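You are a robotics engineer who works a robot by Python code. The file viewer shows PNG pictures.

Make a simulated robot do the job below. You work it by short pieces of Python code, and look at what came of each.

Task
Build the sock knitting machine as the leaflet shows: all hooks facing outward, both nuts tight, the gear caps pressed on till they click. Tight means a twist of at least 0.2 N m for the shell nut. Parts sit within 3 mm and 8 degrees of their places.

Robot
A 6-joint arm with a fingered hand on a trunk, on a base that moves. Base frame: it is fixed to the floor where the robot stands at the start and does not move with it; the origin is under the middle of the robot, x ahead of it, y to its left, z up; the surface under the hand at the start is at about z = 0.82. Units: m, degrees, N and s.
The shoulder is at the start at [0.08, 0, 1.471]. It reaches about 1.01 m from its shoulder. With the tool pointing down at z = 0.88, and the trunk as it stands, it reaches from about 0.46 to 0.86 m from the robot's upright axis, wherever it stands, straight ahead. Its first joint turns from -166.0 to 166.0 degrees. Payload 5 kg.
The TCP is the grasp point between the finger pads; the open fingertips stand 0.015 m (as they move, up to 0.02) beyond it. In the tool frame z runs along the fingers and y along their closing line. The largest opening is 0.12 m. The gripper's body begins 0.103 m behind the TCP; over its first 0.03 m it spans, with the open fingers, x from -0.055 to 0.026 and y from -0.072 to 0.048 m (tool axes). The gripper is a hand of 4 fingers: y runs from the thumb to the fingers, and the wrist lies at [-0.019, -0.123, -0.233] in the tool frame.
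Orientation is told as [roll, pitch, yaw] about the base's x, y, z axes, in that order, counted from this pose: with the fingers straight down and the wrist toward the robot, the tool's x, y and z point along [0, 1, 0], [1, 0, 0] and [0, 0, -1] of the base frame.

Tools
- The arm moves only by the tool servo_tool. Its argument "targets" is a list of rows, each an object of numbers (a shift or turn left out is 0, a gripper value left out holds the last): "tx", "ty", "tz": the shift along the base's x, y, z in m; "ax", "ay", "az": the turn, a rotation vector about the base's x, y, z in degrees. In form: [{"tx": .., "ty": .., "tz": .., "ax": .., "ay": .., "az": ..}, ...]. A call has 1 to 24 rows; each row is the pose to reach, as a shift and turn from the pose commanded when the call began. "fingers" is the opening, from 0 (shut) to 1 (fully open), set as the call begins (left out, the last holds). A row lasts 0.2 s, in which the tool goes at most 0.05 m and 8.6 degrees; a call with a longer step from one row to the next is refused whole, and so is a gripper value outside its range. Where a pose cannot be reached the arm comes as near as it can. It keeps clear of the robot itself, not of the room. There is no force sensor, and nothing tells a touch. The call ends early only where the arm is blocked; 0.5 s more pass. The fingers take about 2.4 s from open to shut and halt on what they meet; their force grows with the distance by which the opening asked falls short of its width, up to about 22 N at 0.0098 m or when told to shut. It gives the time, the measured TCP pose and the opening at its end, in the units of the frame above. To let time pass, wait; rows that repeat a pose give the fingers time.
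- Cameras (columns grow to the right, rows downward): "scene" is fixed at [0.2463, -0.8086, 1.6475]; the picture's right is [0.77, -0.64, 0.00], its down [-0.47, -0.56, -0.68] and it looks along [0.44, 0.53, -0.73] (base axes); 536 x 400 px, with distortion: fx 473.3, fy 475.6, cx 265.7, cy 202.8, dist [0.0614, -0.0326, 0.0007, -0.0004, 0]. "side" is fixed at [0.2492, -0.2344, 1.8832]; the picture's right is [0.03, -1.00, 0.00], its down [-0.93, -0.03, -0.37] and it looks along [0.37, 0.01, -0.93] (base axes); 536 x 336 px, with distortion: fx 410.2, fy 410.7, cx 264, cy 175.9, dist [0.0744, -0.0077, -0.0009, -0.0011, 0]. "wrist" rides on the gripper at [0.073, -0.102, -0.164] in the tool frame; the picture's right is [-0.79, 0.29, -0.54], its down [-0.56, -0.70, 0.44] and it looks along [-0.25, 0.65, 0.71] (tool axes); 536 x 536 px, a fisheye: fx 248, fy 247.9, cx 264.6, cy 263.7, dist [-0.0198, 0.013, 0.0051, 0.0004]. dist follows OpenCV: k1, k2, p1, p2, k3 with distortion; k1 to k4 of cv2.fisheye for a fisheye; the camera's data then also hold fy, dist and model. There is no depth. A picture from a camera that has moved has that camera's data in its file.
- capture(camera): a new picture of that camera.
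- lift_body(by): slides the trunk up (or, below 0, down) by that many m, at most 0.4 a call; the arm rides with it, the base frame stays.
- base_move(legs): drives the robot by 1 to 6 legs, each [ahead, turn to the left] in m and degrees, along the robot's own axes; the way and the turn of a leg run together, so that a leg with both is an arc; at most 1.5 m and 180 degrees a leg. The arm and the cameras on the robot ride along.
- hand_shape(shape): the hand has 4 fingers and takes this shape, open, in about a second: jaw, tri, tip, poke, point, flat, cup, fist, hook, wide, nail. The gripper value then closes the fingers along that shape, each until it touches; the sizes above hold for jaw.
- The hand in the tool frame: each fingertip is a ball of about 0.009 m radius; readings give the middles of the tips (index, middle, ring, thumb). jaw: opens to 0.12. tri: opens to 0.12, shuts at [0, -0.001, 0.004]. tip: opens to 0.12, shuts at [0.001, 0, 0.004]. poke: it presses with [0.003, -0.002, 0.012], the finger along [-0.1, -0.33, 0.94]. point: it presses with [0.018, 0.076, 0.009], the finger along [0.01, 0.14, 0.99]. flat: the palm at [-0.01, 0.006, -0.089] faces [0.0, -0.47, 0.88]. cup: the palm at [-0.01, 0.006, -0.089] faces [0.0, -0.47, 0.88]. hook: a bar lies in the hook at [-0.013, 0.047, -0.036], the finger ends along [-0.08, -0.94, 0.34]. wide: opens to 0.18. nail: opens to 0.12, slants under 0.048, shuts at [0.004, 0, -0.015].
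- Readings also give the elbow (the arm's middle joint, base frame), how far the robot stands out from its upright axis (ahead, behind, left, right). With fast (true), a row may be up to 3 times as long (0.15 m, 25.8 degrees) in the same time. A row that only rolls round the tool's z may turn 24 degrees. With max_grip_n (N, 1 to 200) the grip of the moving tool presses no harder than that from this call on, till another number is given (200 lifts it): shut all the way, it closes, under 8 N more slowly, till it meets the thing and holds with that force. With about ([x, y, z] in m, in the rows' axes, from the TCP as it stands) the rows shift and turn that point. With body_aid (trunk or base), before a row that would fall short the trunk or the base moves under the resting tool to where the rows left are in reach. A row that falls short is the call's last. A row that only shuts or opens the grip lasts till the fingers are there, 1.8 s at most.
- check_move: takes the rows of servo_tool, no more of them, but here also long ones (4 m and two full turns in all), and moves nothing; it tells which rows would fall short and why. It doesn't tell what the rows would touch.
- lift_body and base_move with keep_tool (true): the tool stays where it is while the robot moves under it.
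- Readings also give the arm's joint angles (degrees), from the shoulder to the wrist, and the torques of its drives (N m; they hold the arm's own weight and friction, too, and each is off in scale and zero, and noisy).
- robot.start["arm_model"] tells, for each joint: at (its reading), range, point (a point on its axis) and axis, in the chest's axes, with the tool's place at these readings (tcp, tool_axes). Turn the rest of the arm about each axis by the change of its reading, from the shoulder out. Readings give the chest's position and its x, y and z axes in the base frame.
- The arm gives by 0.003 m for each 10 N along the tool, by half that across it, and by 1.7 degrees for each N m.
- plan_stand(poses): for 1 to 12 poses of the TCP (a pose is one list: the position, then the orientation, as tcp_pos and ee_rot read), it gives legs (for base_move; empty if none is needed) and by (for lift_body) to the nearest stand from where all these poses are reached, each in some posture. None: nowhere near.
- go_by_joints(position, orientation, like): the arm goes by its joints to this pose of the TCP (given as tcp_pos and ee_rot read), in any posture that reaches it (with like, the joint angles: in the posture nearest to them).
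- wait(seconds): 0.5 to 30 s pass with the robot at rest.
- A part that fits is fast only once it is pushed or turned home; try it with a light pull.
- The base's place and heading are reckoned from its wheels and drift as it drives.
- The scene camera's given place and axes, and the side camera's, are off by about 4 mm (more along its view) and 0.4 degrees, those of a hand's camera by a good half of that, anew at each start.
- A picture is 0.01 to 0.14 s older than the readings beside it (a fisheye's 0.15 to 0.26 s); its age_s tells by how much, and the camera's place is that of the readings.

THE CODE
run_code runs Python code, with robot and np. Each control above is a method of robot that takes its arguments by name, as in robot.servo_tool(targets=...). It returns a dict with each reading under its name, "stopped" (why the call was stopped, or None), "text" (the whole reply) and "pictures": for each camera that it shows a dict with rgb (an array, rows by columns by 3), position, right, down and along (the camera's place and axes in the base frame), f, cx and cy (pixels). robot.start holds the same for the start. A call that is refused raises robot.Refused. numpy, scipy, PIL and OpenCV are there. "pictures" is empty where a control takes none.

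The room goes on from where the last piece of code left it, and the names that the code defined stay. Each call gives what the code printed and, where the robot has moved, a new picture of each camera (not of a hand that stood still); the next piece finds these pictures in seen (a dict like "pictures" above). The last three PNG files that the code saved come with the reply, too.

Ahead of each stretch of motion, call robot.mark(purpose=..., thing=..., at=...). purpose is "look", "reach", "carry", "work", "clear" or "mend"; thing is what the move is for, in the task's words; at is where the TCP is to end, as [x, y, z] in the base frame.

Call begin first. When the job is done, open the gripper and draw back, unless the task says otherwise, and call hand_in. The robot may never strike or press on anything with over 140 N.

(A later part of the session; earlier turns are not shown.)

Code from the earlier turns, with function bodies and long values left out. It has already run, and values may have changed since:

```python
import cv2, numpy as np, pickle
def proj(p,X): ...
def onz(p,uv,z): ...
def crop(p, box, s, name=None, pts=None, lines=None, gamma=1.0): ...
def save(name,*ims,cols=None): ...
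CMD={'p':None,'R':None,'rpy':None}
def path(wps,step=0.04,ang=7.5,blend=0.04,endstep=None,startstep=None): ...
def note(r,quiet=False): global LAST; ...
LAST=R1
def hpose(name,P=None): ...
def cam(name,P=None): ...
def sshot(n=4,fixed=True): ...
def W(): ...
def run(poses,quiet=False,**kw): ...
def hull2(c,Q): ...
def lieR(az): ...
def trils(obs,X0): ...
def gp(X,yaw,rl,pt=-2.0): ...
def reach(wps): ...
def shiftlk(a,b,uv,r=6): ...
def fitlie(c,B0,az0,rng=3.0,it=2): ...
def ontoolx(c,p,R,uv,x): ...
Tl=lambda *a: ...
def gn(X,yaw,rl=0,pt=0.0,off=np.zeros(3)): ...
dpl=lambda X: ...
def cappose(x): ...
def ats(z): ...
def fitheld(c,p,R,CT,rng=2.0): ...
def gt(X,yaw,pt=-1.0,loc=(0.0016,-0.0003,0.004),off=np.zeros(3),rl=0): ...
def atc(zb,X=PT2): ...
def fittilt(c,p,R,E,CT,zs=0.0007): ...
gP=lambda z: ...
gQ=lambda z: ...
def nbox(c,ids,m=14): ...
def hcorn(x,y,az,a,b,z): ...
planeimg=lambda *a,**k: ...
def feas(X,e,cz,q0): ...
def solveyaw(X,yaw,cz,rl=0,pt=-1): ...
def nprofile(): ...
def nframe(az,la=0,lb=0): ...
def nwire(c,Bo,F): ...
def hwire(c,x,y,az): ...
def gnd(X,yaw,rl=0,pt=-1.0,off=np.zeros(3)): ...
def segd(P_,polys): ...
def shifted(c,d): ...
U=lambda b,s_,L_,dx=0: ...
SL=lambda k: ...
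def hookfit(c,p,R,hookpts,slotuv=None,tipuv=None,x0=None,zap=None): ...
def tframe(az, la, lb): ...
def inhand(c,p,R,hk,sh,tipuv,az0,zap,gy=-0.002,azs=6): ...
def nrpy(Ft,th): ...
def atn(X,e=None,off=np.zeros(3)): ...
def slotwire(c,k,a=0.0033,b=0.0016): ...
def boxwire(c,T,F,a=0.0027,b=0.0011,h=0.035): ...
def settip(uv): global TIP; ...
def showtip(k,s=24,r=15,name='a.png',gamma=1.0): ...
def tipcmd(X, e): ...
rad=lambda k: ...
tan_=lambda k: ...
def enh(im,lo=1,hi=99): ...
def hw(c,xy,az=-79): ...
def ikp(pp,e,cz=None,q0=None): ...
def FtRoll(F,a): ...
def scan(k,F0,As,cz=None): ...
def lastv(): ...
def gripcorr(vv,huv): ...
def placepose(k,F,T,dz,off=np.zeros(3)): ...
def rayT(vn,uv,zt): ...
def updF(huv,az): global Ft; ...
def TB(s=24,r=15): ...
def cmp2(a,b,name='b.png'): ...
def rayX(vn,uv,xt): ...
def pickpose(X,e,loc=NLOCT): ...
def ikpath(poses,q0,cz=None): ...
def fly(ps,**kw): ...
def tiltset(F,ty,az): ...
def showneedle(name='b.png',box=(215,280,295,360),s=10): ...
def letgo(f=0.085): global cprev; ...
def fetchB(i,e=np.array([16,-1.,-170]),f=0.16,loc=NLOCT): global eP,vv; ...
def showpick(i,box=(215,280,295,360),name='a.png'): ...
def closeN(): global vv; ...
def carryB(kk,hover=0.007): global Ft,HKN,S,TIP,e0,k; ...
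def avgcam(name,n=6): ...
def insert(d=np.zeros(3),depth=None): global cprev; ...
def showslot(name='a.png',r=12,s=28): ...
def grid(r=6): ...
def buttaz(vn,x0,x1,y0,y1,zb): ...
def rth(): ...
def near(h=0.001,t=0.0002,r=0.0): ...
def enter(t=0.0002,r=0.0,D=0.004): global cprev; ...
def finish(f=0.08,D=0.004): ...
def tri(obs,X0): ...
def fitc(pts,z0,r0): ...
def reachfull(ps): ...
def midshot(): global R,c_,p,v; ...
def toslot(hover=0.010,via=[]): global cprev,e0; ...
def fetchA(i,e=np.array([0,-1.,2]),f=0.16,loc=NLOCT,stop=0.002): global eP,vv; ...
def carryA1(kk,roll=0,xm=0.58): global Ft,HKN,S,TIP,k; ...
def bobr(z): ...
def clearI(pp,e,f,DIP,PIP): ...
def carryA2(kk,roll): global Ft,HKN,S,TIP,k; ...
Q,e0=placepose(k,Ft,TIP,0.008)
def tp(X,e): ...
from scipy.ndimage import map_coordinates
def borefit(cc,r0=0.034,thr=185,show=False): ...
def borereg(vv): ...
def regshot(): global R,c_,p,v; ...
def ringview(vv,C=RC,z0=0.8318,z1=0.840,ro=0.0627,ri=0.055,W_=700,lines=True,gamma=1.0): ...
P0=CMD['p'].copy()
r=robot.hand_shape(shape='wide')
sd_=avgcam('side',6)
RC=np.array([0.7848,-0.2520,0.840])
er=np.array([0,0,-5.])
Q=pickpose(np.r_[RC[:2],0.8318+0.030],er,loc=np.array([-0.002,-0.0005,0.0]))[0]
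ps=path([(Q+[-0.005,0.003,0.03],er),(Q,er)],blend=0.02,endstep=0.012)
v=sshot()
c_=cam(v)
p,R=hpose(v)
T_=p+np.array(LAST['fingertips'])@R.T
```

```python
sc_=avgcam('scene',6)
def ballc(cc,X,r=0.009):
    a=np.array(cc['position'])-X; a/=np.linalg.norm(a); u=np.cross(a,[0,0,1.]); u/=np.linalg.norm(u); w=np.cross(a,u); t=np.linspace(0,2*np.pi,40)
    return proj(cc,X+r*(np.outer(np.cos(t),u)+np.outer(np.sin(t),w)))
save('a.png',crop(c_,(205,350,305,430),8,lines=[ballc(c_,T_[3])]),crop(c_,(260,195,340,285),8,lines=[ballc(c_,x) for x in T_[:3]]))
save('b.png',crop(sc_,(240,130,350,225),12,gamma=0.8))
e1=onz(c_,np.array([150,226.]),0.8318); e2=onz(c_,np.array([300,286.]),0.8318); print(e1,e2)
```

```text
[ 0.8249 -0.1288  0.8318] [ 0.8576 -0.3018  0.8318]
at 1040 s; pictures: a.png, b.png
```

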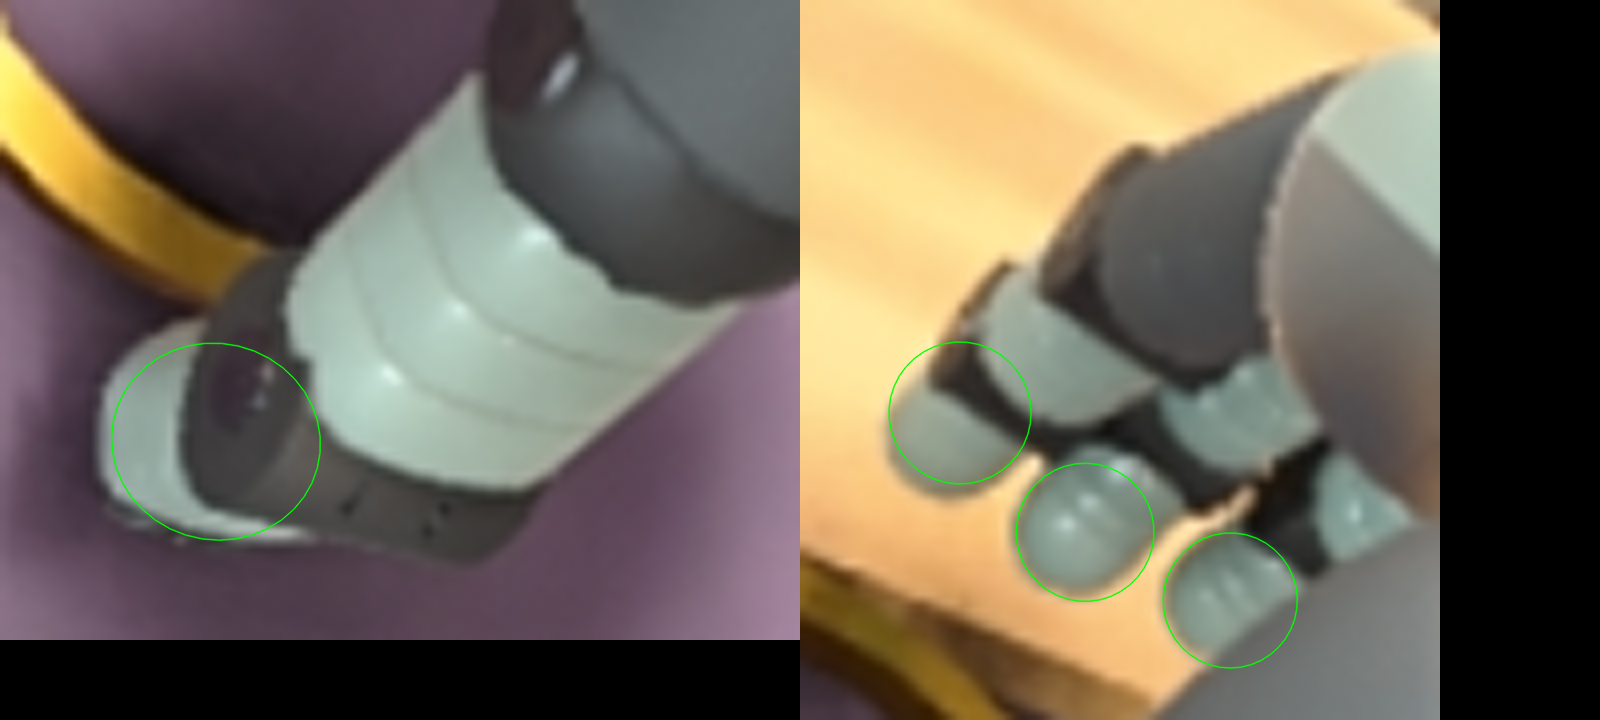

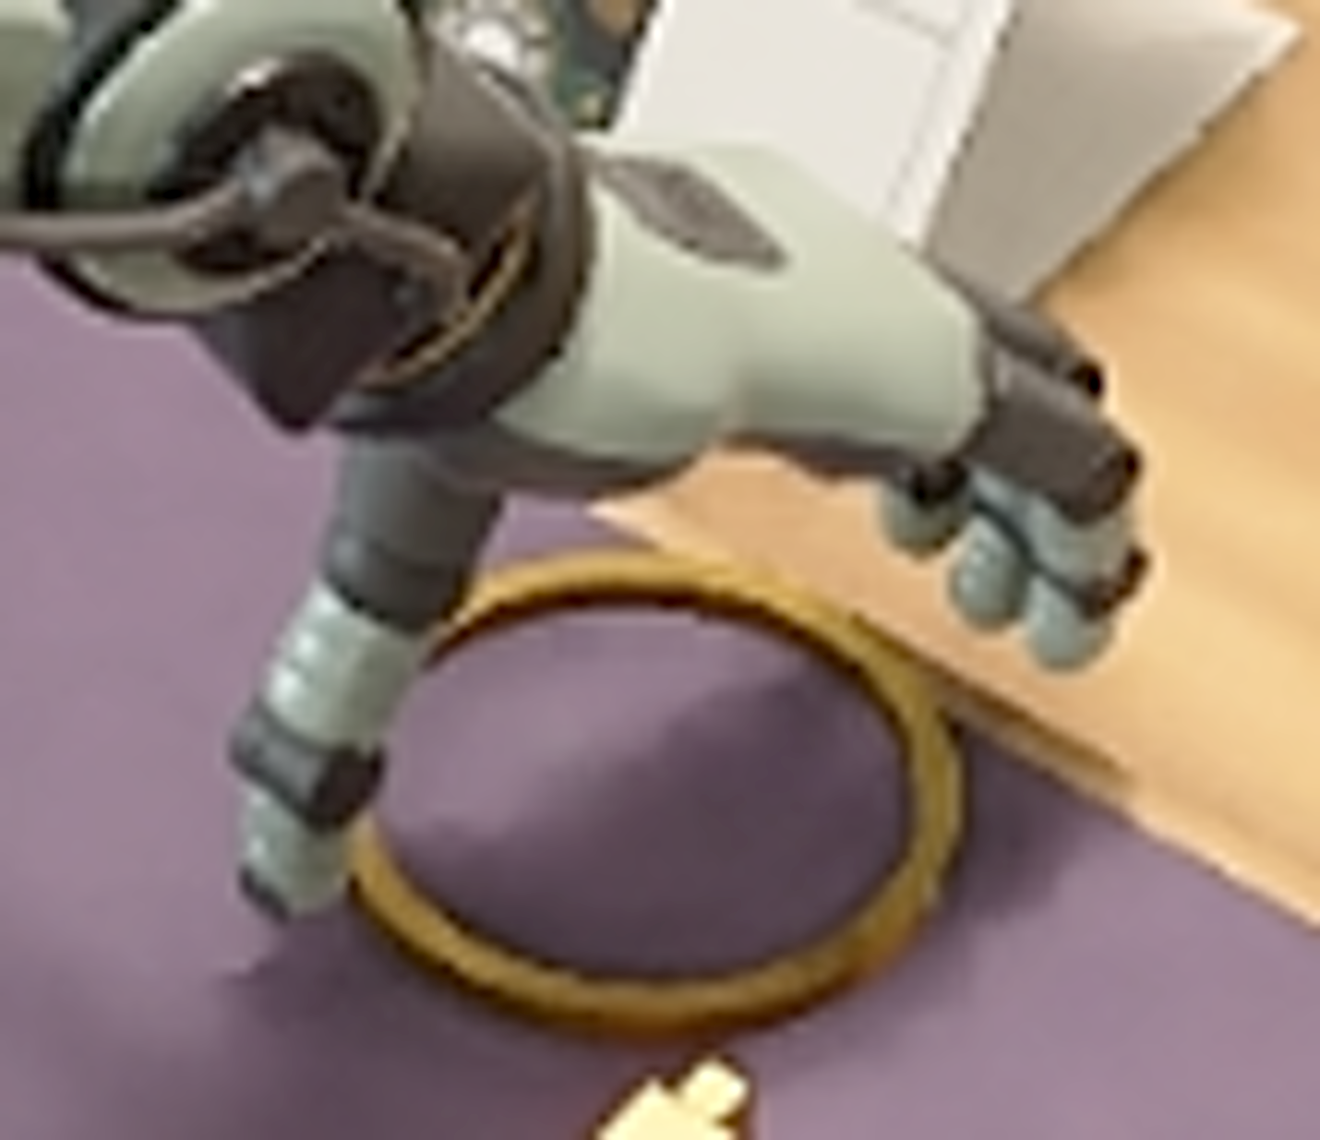

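```python
er=np.array([-3.3,-0.8,-5.]); RL=np.array([-0.002,-0.0003,0.0022])   # ring centre at ball height, tool frame
sag=p-CMD['p']; print(sag)
Q=pickpose(np.r_[RC[:2],0.8318+0.0103],er,loc=RL)[0]-np.array([-0.0008,0.0008,-0.002])
w0=W()
run([(Q+[0,0,0.011],er*[0.6,0.6,1]),(Q+[0,0,0.004],er),(Q+[0,0,0.001],er),(Q,er)],fingers=0.733)
v=sshot(); c_=cam(v); p,R=hpose(v); print(LAST['fingertips'],LAST['grip_width'],'dW',W()-w0)
def tiprep(C=None,z0=0.8318):
    global T_
    C=RC if C is None else C
    T_=p+np.array(LAST['fingertips'])@R.T; print(((T_-np.r_[C[:2],z0])*1000).round(1).tolist(), (np.linalg.norm(T_[:,:2]-C[:2],axis=1)*1000).round(1))
tiprep()
save('a.png',ringview(v,lines=False),ringview(v))
```

```text
[-0.0014  0.0006 -0.0021]
t 1041.7 stop None tcp [0.7857, -0.2502, 0.8448] [-3.4, -1.0, -5.1] err mm [-0.4  0.5 -1.4] w 0.1329 q [17.9, 29.4, 0.0, 43.1, -4.9, -34.6, 1.9] tq [0.65, 25.79, -0.21, 10.56, 0.12, 1.23, 0.04] chest z 1.5517
  TEXT: ["joints allow a turn about the tool's z of: [40.0, -30.0]"]
w248 hand-tcp mm [-0.3  1.3 -1.2] rot [-3.49 -0.77 -5.07] [-3.4 -1.  -5.1]
[[0.0085, 0.0738, 0.0006], [-0.0143, 0.0751, 0.0015], [-0.0354, 0.076, -0.0032], [-0.0002, -0.0755, -0.0016]] 0.132 dW [ 0.31  0.08  0.12 -0.06]
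[[75.1, 3.8, 12.8], [74.4, -19.0, 13.3], [73.3, -39.8, 19.2], [-74.4, 8.5, 13.2]] [75.2 76.8 83.4 74.9]
at 1042 s; pictures: scene, wrist, side, a.png
```

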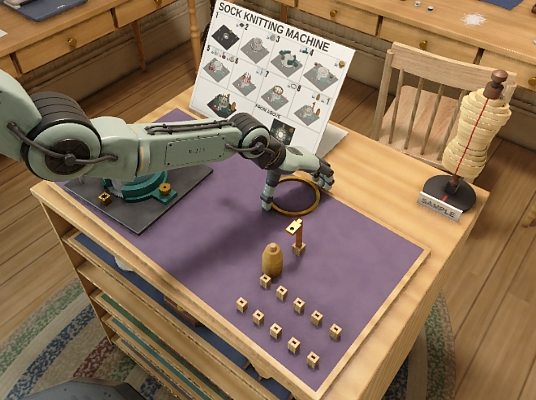

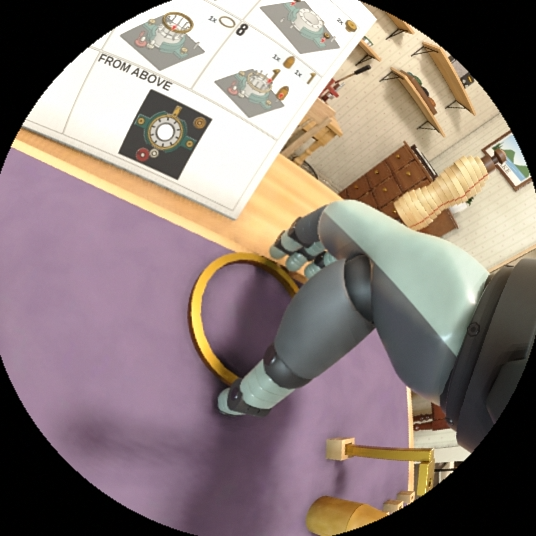

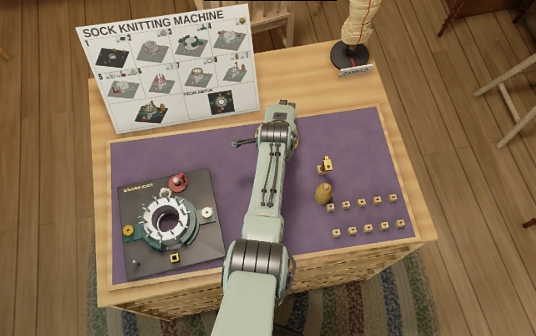

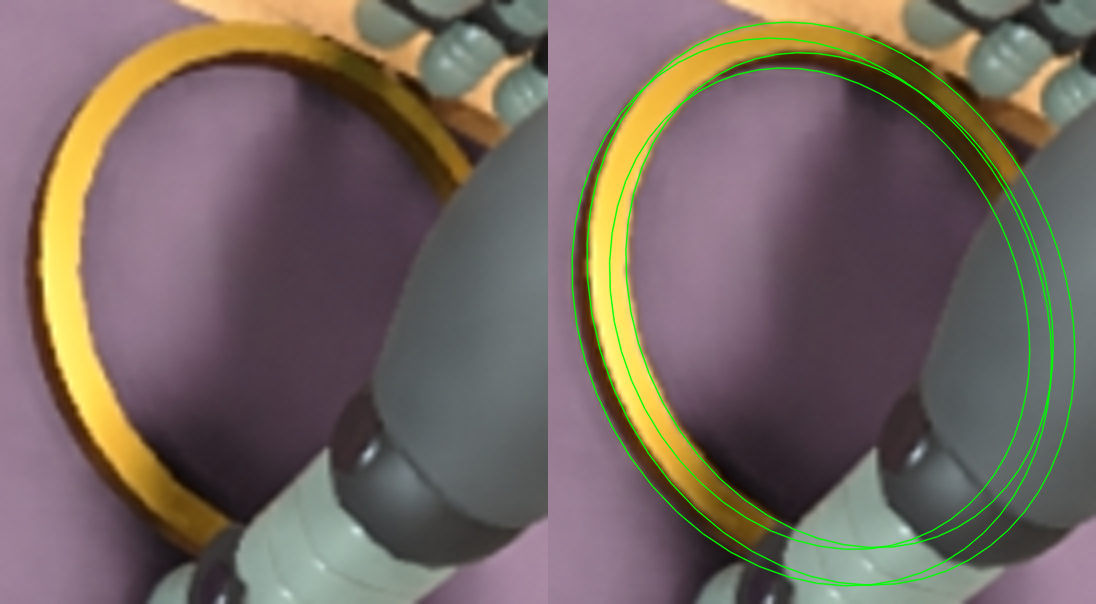

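```python
w0=W(); Q=CMD['p']+[-0.0002,0.0003,-0.003]
run([(Q,er)])
v=sshot(); c_=cam(v); p,R=hpose(v); print(LAST['fingertips'],LAST['grip_width'],'dW',W()-w0); tiprep()
```

```text
t 1042.6 stop None tcp [0.7858, -0.2501, 0.8407] [-3.4, -1.0, -5.1] err mm [-0.1  0.3 -2.5] w 0.132 q [17.9, 29.8, 0.0, 41.8, -5.0, -33.7, 2.0] tq [0.23, 25.92, -0.27, 10.32, 0.08, 1.14, 0.08] chest z 1.5517
  TEXT: ["joints allow a turn about the tool's z of: [40.0, -30.0]"]
w249 hand-tcp mm [-0.7 -1.   0.4] rot [-3.66 -0.88 -5.02] [-3.4 -0.9 -5.1]
[[0.0085, 0.0738, 0.0006], [-0.0143, 0.0751, 0.0015], [-0.0354, 0.076, -0.0032], [-0.0002, -0.0755, -0.0016]] 0.132 dW [-0.57  0.1   0.37  0.02]
[[75.1, 3.6, 9.2], [74.4, -19.2, 9.7], [73.4, -40.0, 15.7], [-74.4, 8.3, 9.6]] [75.2 76.8 83.6 74.8]
at 1043 s; pictures: scene, wrist, side
```

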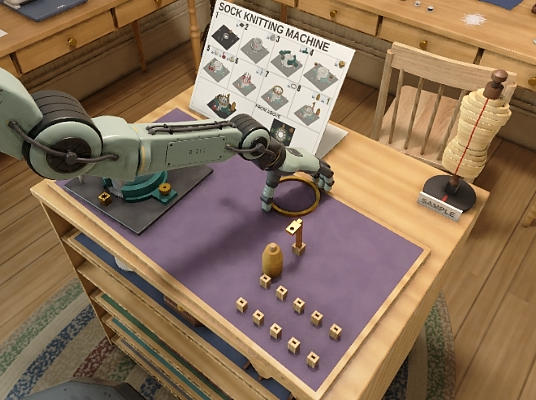

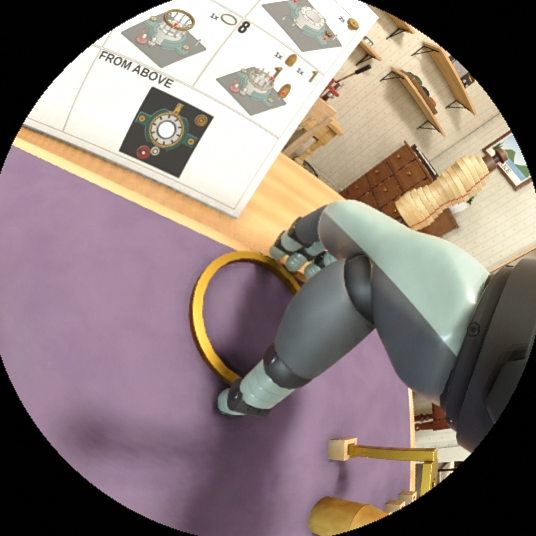

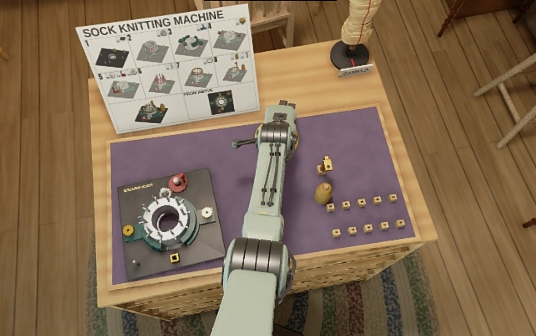

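```python
w0=W()
run([(CMD['p'],er)],fingers=0.655,max_grip_n=8)
v=sshot(); c_=cam(v); p,R=hpose(v); print(LAST['fingertips'],LAST['grip_width'],'dW',W()-w0); tiprep()
save('a.png',ringview(v,lines=False),ringview(v))
```

```text
t 1044.2 stop None tcp [0.7861, -0.2499, 0.8439] [-3.5, -1.4, -5.1] err mm [0.2 0.5 0.7] w 0.1133 q [17.8, 29.6, 0.0, 42.5, -5.0, -33.7, 2.1] tq [0.33, 22.09, -0.19, 8.14, 0.03, 0.47, 0.06] chest z 1.5505
  TEXT: ["joints allow a turn about the tool's z of: [40.0, -30.0]"]
w250 hand-tcp mm [-0.1 -0.7 -1. ] rot [-3.66 -1.16 -5.06] [-3.5 -1.3 -5.1]
[[0.0081, 0.0668, 0.0033], [-0.0138, 0.069, 0.0049], [-0.0352, 0.0621, -0.0001], [-0.0002, -0.0713, 0.0025]] 0.1185 dW [ 1.43 -0.07 -5.55 -0.06]
[[68.2, 4.3, 10.9], [68.4, -17.8, 10.7], [59.6, -38.1, 16.9], [-70.1, 8.3, 9.3]] [68.3 70.7 70.7 70.6]
at 1045 s; pictures: scene, wrist, side, a.png
```

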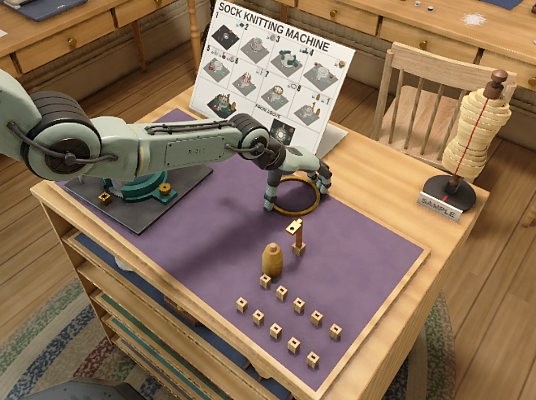

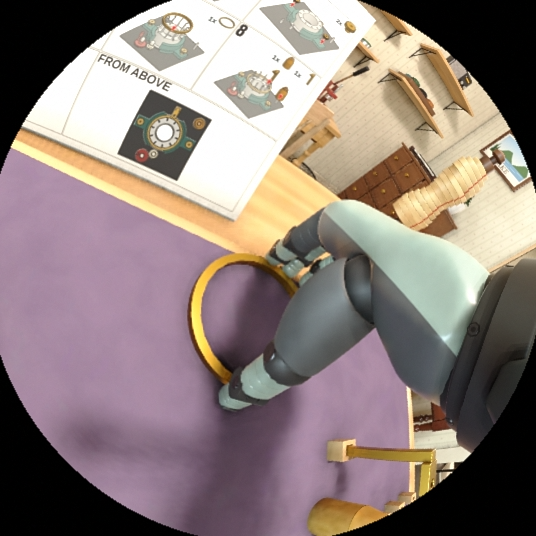

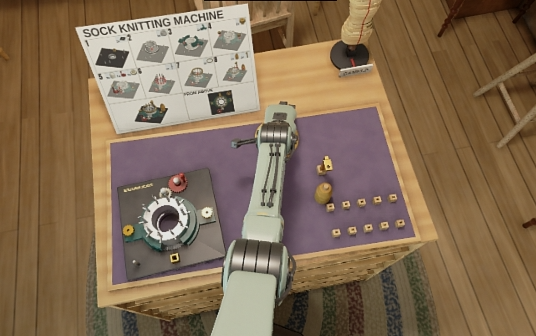

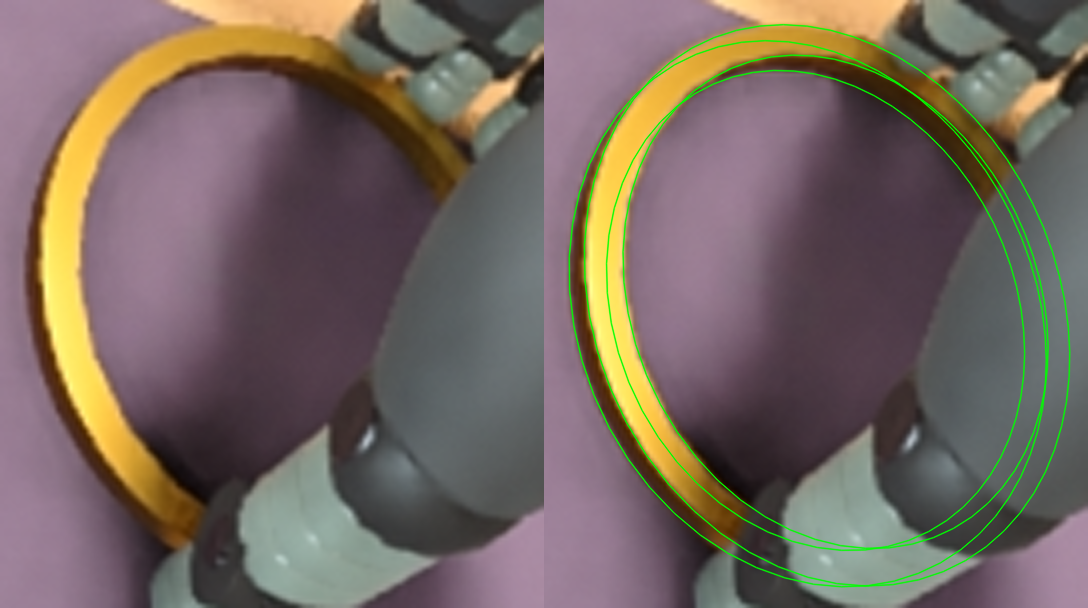

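```python
sc_=avgcam('scene',6)
c249=cam('w249')
save('a.png',crop(c249,(250,215,330,305),9),crop(c_,(250,215,330,305),9,lines=[ballc(c_,x) for x in T_[:3]]))
save('b.png',crop(sc_,(240,135,350,225),12,gamma=0.8))
save('c.png',crop(c249,(200,345,300,425),7),crop(c_,(200,345,300,425),7,lines=[ballc(c_,T_[3])]))
```

```text
at 1045 s; pictures: a.png, b.png, c.png
```

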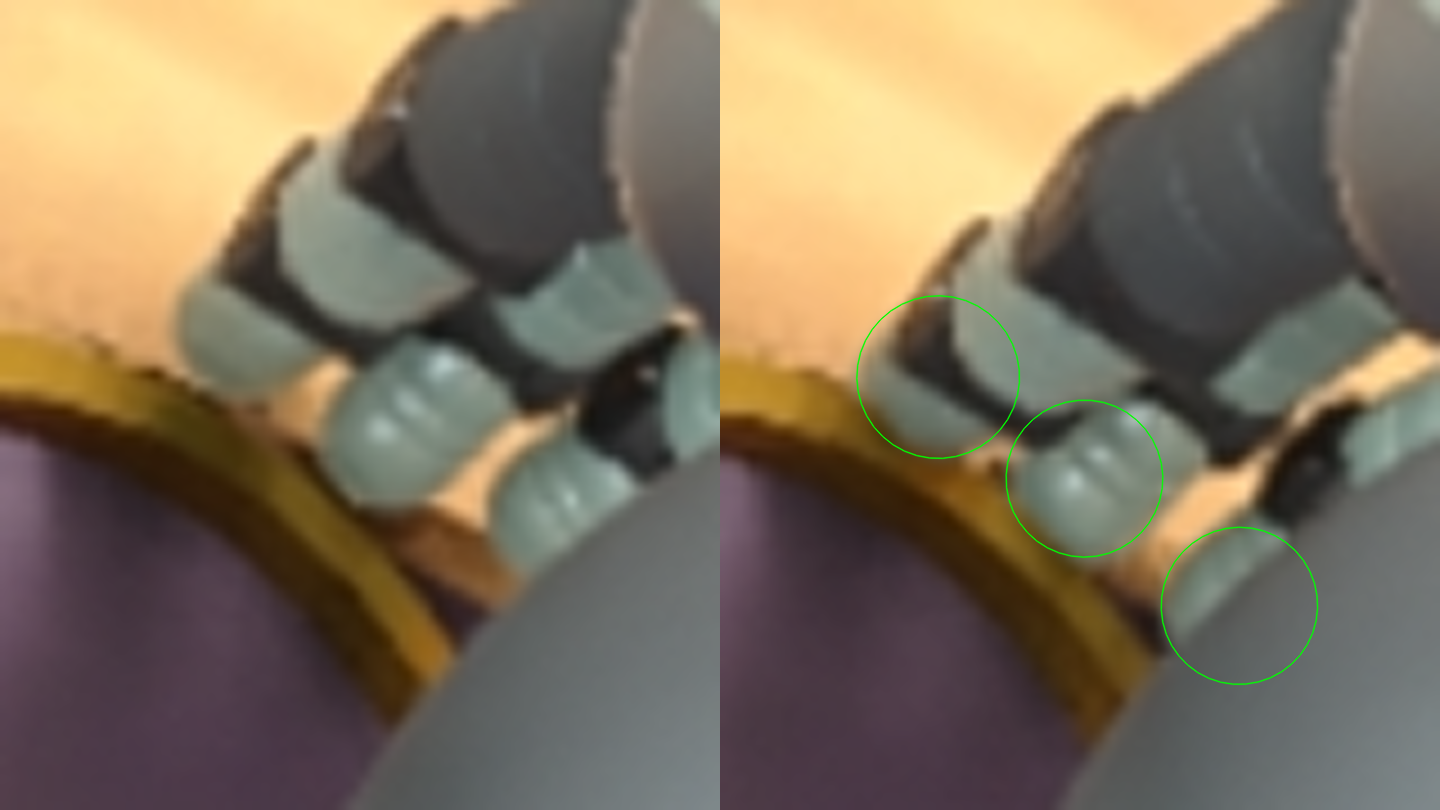

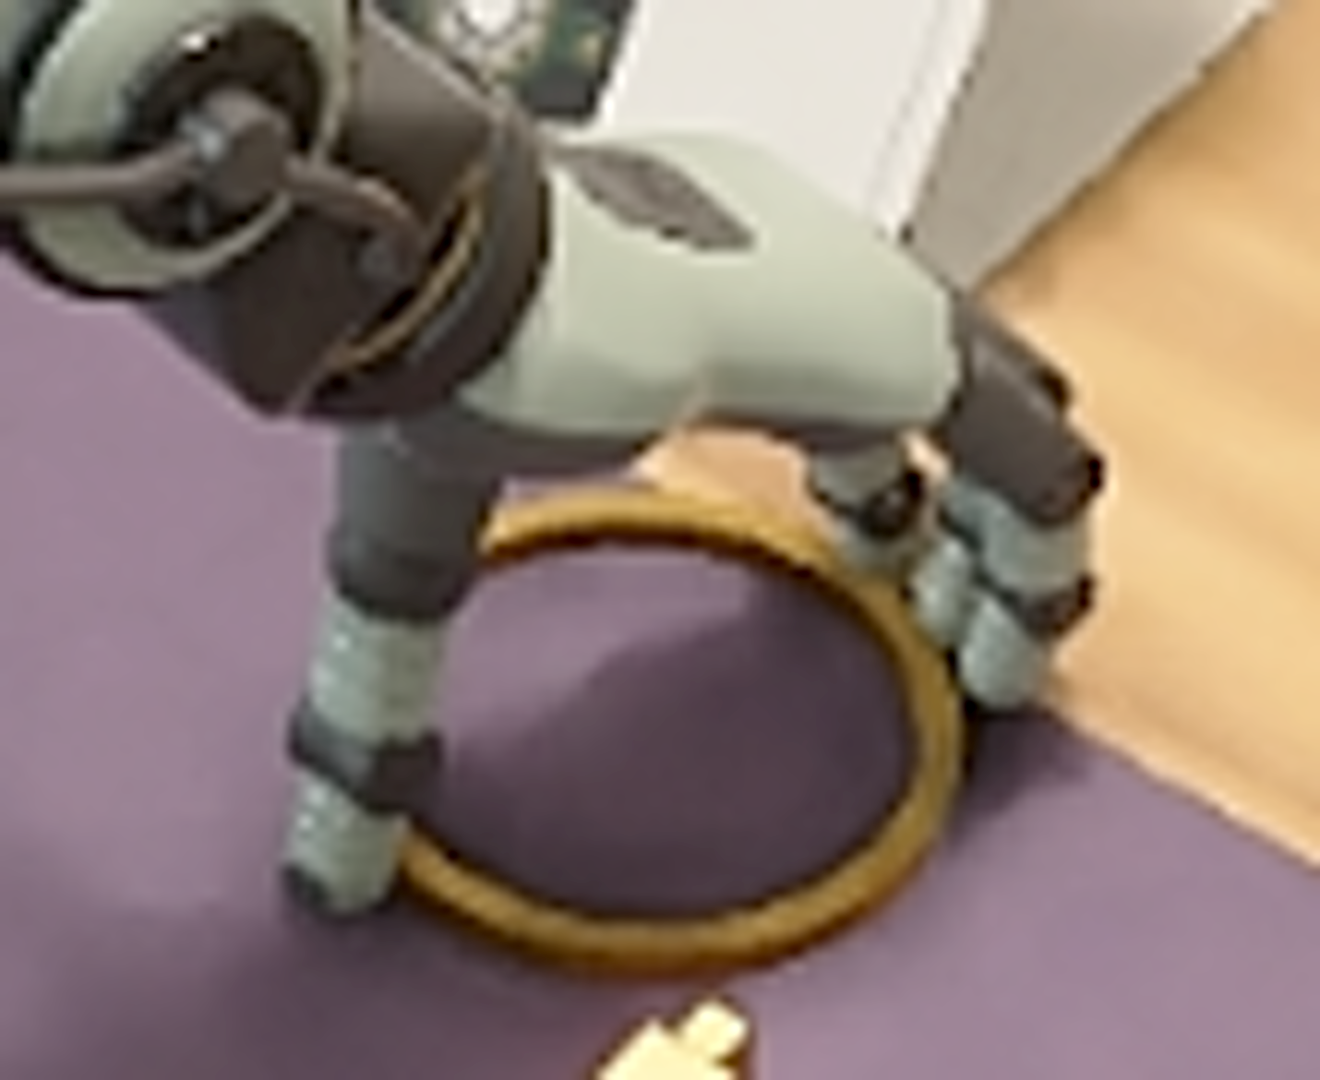

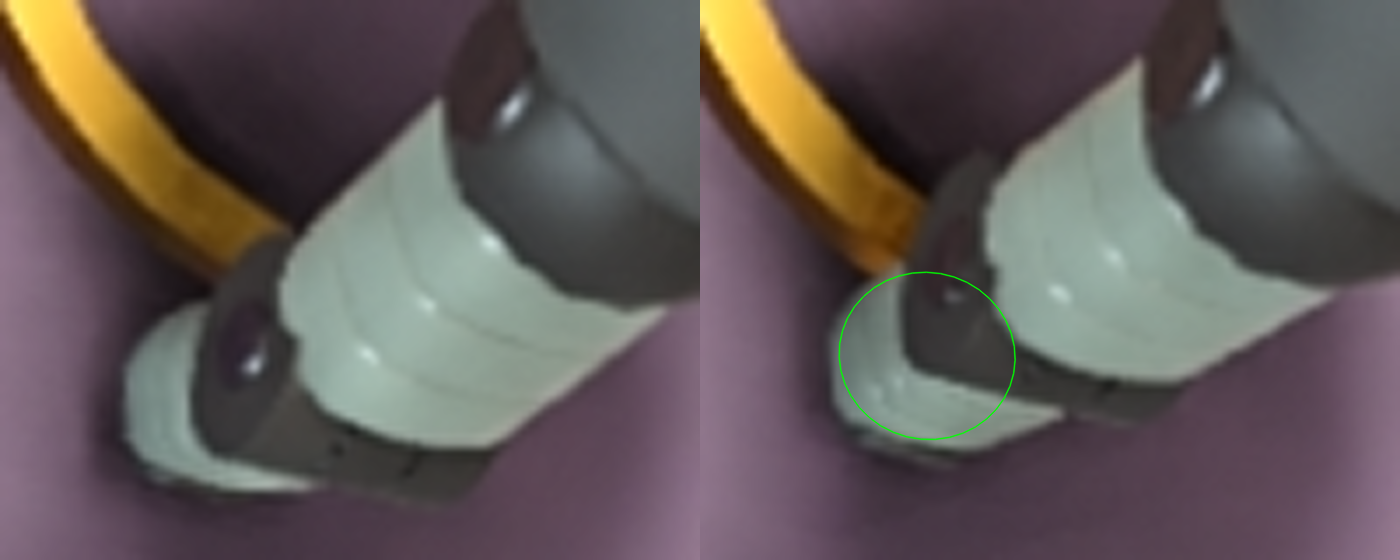

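```python
robot.mark(purpose='carry',thing='ring',at=[0.522,0.02,0.93])
cprev=c_; pprev,Rprev=p,R; w1=W(); Q=CMD['p'].copy()
run([(Q+[0,0,0.003],er),(Q+[0,0,0.007],er),(Q+[0,0,0.014],er)])
v=sshot(); c_=cam(v); p,R=hpose(v); print(LAST['fingertips'],LAST['grip_width'],'dW',W()-w0); tiprep()
save('a.png',crop(cprev,(175,235,315,425),5),crop(c_,(175,235,315,425),5))
```

```text
t 1045.8 stop None tcp [0.7834, -0.2502, 0.8557] [-3.4, -0.9, -5.1] err mm [-2.5  0.2 -1.5] w 0.116 q [17.9, 28.2, 0.0, 47.2, -4.6, -37.4, 1.4] tq [0.54, 26.31, -0.11, 10.08, 0.11, 1.3, 0.11] chest z 1.5492
  TEXT: ["joints allow a turn about the tool's z of: [50.0, -40.0]"]
w251 hand-tcp mm [ 1.8 -0.1  0.6] rot [-3.53 -0.84 -5.01] [-3.4 -0.9 -5.1]
[[0.0079, 0.0674, 0.0043], [-0.0143, 0.0674, 0.0033], [-0.0354, 0.0681, -0.001], [0.0, -0.0681, 0.0031]] 0.1184 dW [ 0.4  -0.06  0.09 -0.03]
[[67.0, 3.4, 20.5], [65.1, -18.6, 22.8], [63.8, -39.3, 28.4], [-68.6, 7.6, 20.1]] [67.1 67.7 75.  69.1]
at 1046 s; pictures: scene, wrist, side, a.png
```

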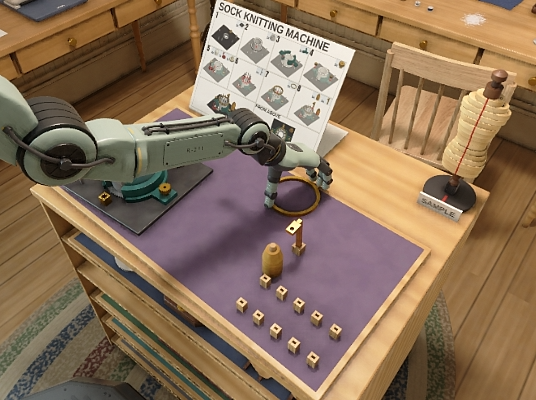

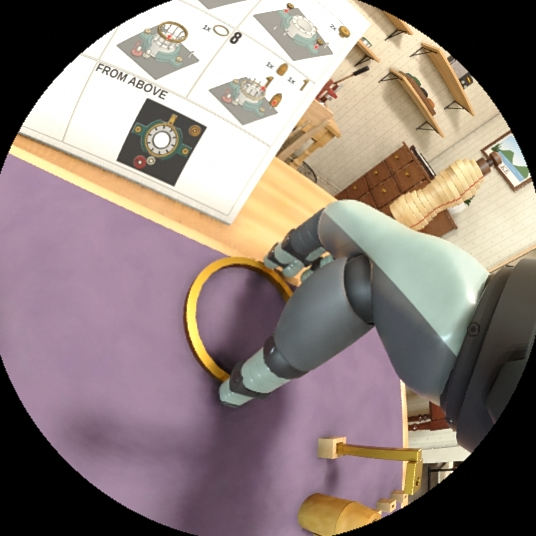

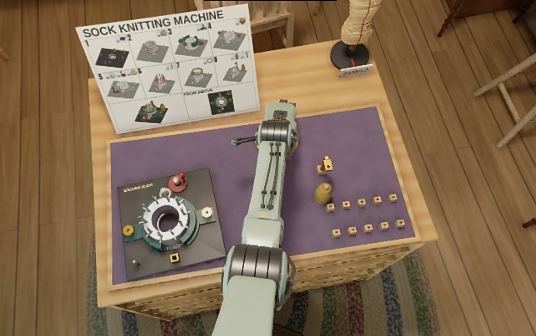

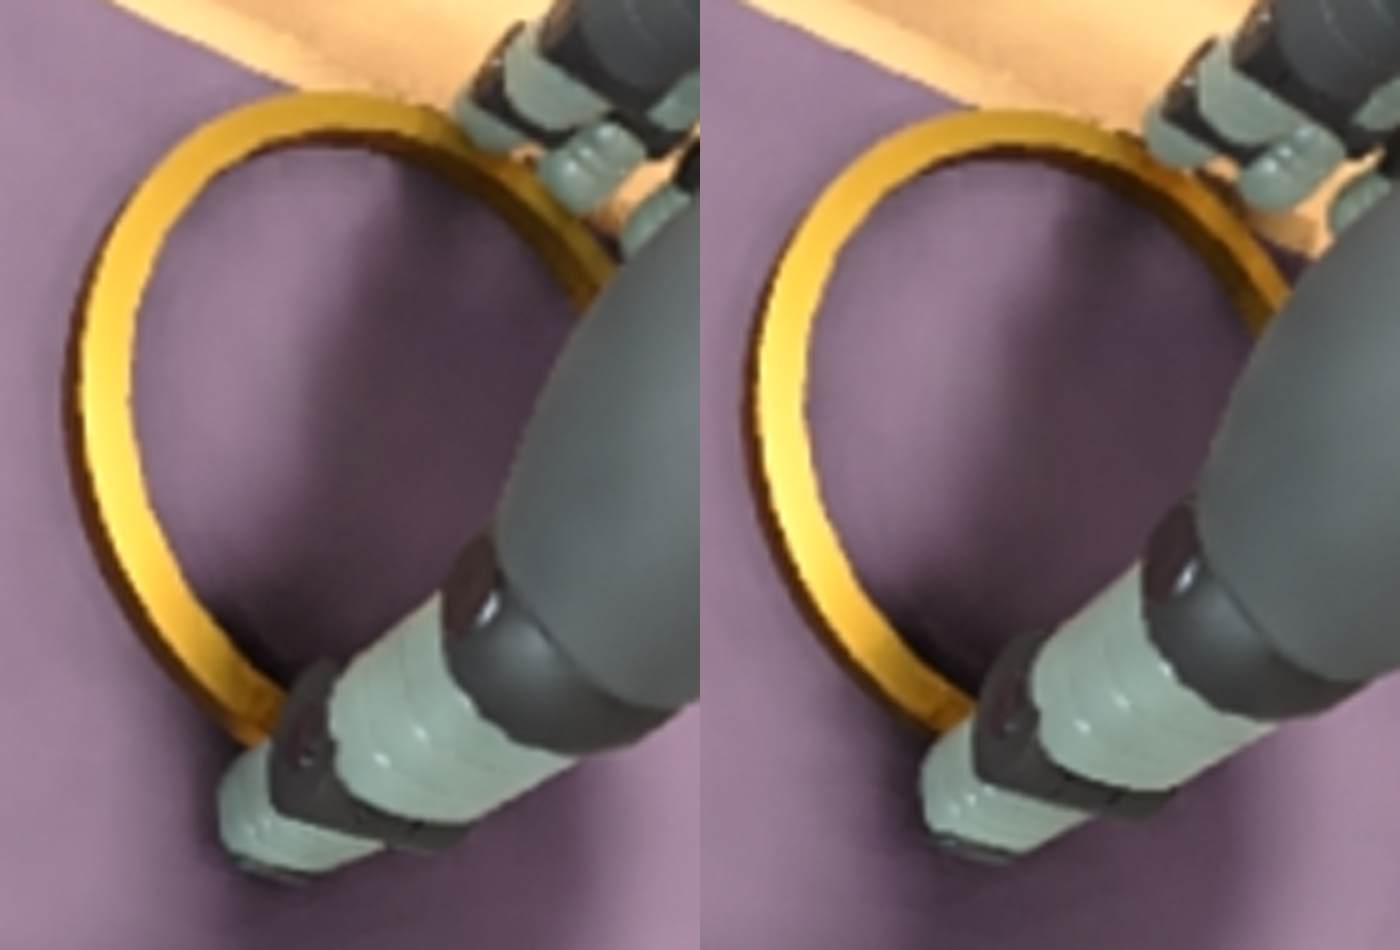

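```python
def band(vv,r,inner,C=RC):
    cc=cam(vv); g=cc['rgb'].astype(float); g=((g/255)**2.2)[...,0]
    d=np.array(cc['position'])-C; a0=np.arctan2(d[1],d[0])+(np.pi if inner else 0); out=[]
    zz=np.arange(-0.008,0.016,0.0001)
    for a in a0+np.radians(np.arange(-24,25,3)):
        X=np.c_[np.full(len(zz),C[0]+r*np.cos(a)),np.full(len(zz),C[1]+r*np.sin(a)),0.8318+zz]; u=proj(cc,X)
        pr=map_coordinates(cc['rgb'].astype(float)[...,0],[u[:,1],u[:,0]],order=3)
        i=np.argmin(np.where((zz>0)&(zz<0.008),pr,999)); lo=pr[:25].mean(); hi=pr[i:].max(); m=pr[i]
        if m>110 or lo<m+30: continue
        j=i
        while j>0 and pr[j]<(lo+m)/2: j-=1
        l=i
        while l<len(zz)-1 and pr[l]<(hi+m)/2: l+=1
        out.append((zz[j],zz[l]))
    o=np.array(out)*1000
    if len(o): print(vv,'inner' if inner else 'outer','elev %.0f'%np.degrees(np.arctan2(d[2],np.hypot(*d[:2]))),'n',len(o),'bottom %.2f top %.2f h %.2f'%(*np.median(o,0),np.median(o[:,1]-o[:,0])))
for vv in ['w3','w4','w97','w98','w30','w31','w32','w213','w220','w238','w240','w245']:
    band(vv,0.0553,True); band(vv,0.0627,False)
for vv in ['w246','w247','w39','w38']: band(vv,0.0553,True)
save('a.png',ringview(v,lines=False),ringview(v))
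```

```text
w3 inner elev 50 n 17 bottom -0.80 top 7.70 h 8.50
w3 outer elev 50 n 17 bottom -0.70 top 8.10 h 8.80
w4 inner elev 54 n 17 bottom -0.60 top 7.70 h 8.40
w4 outer elev 54 n 17 bottom 0.20 top 7.70 h 7.80
w97 inner elev 39 n 2 bottom 1.00 top 9.05 h 8.05
w97 outer elev 39 n 11 bottom 1.20 top 9.60 h 8.60
w98 inner elev 39 n 5 bottom 0.50 top 8.90 h 8.20
w98 outer elev 39 n 12 bottom 0.70 top 9.10 h 8.50
w30 inner elev 34 n 17 bottom 0.10 top 8.10 h 8.00
w30 outer elev 34 n 15 bottom 0.30 top 8.70 h 8.40
w31 inner elev 32 n 4 bottom -1.55 top 6.05 h 7.70
w32 outer elev 34 n 2 bottom -0.45 top 8.05 h 8.50
w213 inner elev 34 n 17 bottom 0.50 top 9.20 h 8.60
w213 outer elev 34 n 17 bottom 1.20 top 9.50 h 8.30
w220 inner elev 33 n 17 bottom 0.70 top 9.20 h 8.50
w220 outer elev 33 n 17 bottom 1.00 top 9.30 h 8.30
w238 inner elev 37 n 17 bottom -0.20 top 8.40 h 8.60
w238 outer elev 37 n 17 bottom -0.30 top 8.10 h 8.20
w240 inner elev 33 n 17 bottom -0.40 top 8.20 h 8.70
w240 outer elev 33 n 17 bottom 0.30 top 8.30 h 8.10
w245 inner elev 32 n 17 bottom -0.00 top 9.00 h 8.90
w245 outer elev 32 n 17 bottom 0.60 top 8.30 h 7.50
w246 inner elev 55 n 7 bottom -1.20 top 7.70 h 8.90
w247 inner elev 55 n 4 bottom -1.70 top 7.60 h 9.35
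w39 inner elev 70 n 17 bottom -1.10 top 7.40 h 8.50
w38 inner elev 72 n 17 bottom -1.20 top 7.10 h 8.20
at 1046 s; pictures: a.png
```

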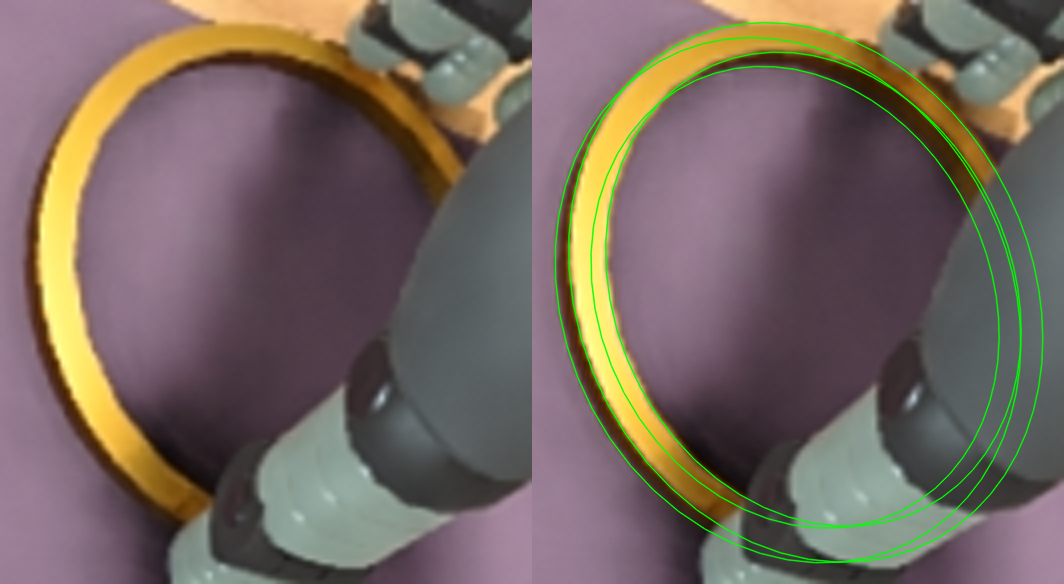

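```python
er=np.array([-3.0,0.6,12.]); RC=np.array([0.7845,-0.2520,0.840])
Q=pickpose(np.r_[RC[:2],0.8318+0.0080],er,loc=RL)[0]-np.array([-0.0008,0.0005,-0.002])
robot.mark(purpose='mend',thing='ring',at=Q.round(3).tolist())
P0=CMD['p'].copy(); ea=CMD['rpy'].copy(); print(P0,Q)
ps=[(P0+(Q-P0)*[s,s,0]+[0,0,dz],ea+(er-ea)*s) for s,dz in ((0.3,0.001),(0.7,0.0),(1,-0.003))]+[(Q+[0,0,0.005],er),(Q+[0,0,0.002],er)]
print(reachfull(ps))
run(ps,fingers=0.728)
v=sshot(); c_=cam(v); p,R=hpose(v); print(LAST['fingertips'],LAST['grip_width']); w0=W(); print(w0); tiprep()
save('a.png',ringview(v,lines=False),ringview(v))
```

```text
[ 0.7859 -0.2504  0.8572] [ 0.7852 -0.2504  0.8439]
every row is in reach
fingertips at the last pose, as now bent (base frame): [[0.849, -0.229, 0.839], [0.854, -0.25, 0.841], [0.859, -0.271, 0.846], [0.718, -0.265, 0.842]]
t 1047.7 stop None tcp [0.7847, -0.2504, 0.8448] [-3.2, 0.5, 11.8] err mm [-0.5 -0.  -1.1] w 0.1275 q [21.6, 32.7, 0.0, 37.8, 16.6, -36.1, -32.3] tq [0.63, 26.99, -0.2, 10.26, 0.5, 1.06, 0.1] chest z 1.5492
  TEXT: ["joints allow a turn about the tool's z of: [60.0, -10.0]"]
w252 hand-tcp mm [-0.2 -1.4 -0.9] rot [-3.32  0.56 11.79] [-3.3  0.4 11.8]
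[[0.008, 0.0722, 0.0031], [-0.0143, 0.0746, 0.0018], [-0.035, 0.0752, -0.0025], [-0.0004, -0.0745, -0.0005]] 0.1275
[-0.32  0.24  0.51 -0.05]
[[69.4, 23.7, 8.7], [76.3, 2.5, 11.2], [81.1, -17.4, 16.7], [-72.5, -14.3, 14.0]] [73.4 76.4 83.  73.9]
at 1048 s; pictures: scene, wrist, side, a.png
```

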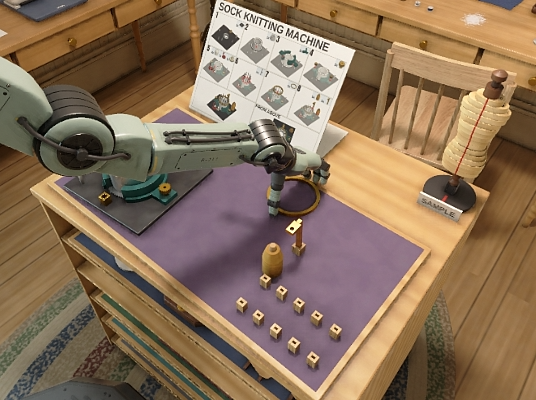

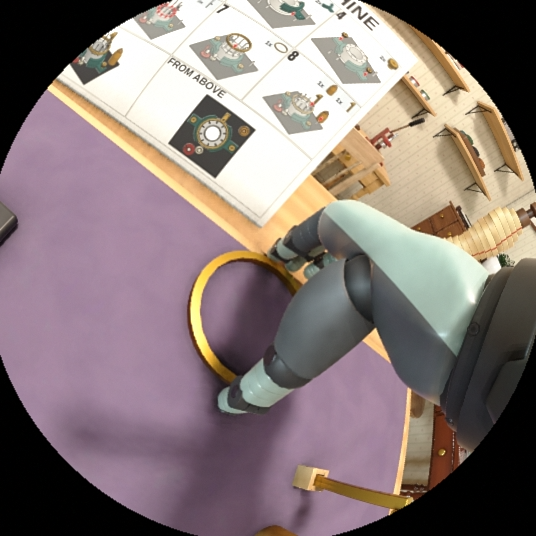

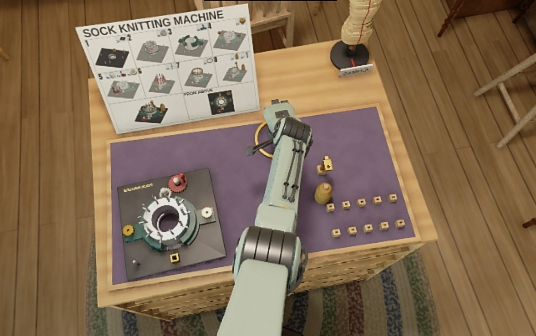

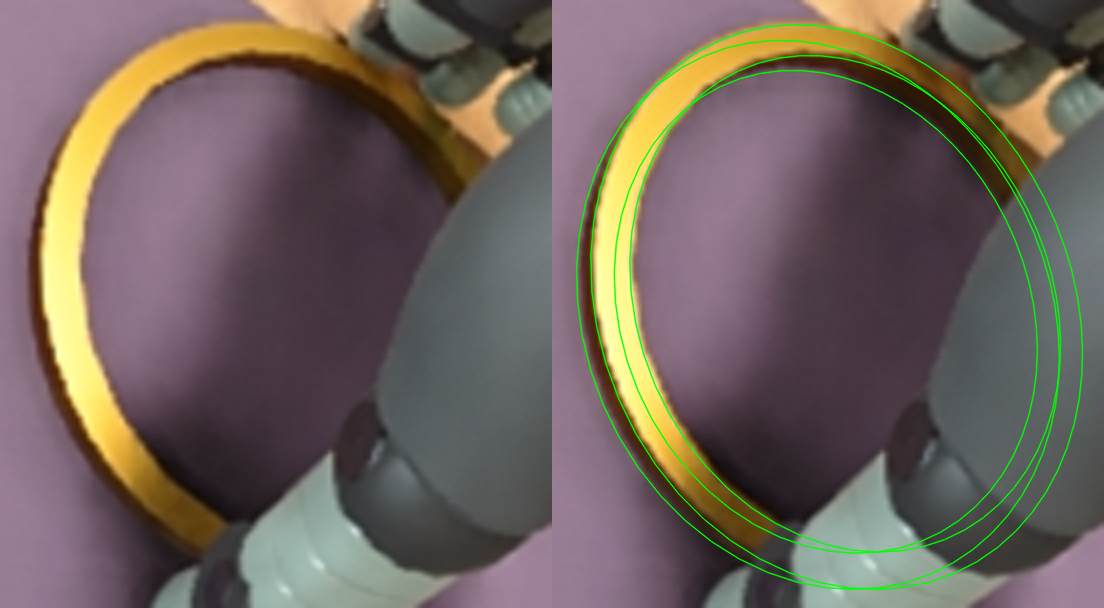

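```python
er=np.array([-1.6,0.1,12.]); Q=CMD['p']+[0,0,-0.003]
run([(Q,er)])
v=sshot(); c_=cam(v); p,R=hpose(v); print(LAST['fingertips'],LAST['grip_width'],'dW',W()-w0); tiprep()
```

```text
t 1049.0 stop None tcp [0.7851, -0.2507, 0.8428] [-1.8, -0.4, 11.8] err mm [-0.1 -0.3 -0.1] w 0.1275 q [22.2, 33.2, 0.0, 36.1, 20.0, -35.1, -34.8] tq [0.08, 26.98, -0.16, 9.18, 0.45, 0.92, 0.1] chest z 1.5492
  TEXT: ["joints allow a turn about the tool's z of: [60.0, -10.0]"]
w253 hand-tcp mm [-1.8  0.4 -2.3] rot [-1.84  0.02 11.86] [-1.8 -0.3 11.8]
[[0.0076, 0.0763, -0.0005], [-0.0143, 0.0746, 0.0018], [-0.035, 0.0752, -0.0025], [-0.001, -0.0743, -0.0002]] 0.1318 dW [-0.56 -0.07  0.36 -0.02]
[[73.4, 24.6, 10.9], [76.3, 2.7, 9.3], [81.1, -17.3, 14.2], [-72.2, -14.7, 10.5]] [77.5 76.3 82.9 73.7]
at 1050 s; pictures: scene, wrist, side
```

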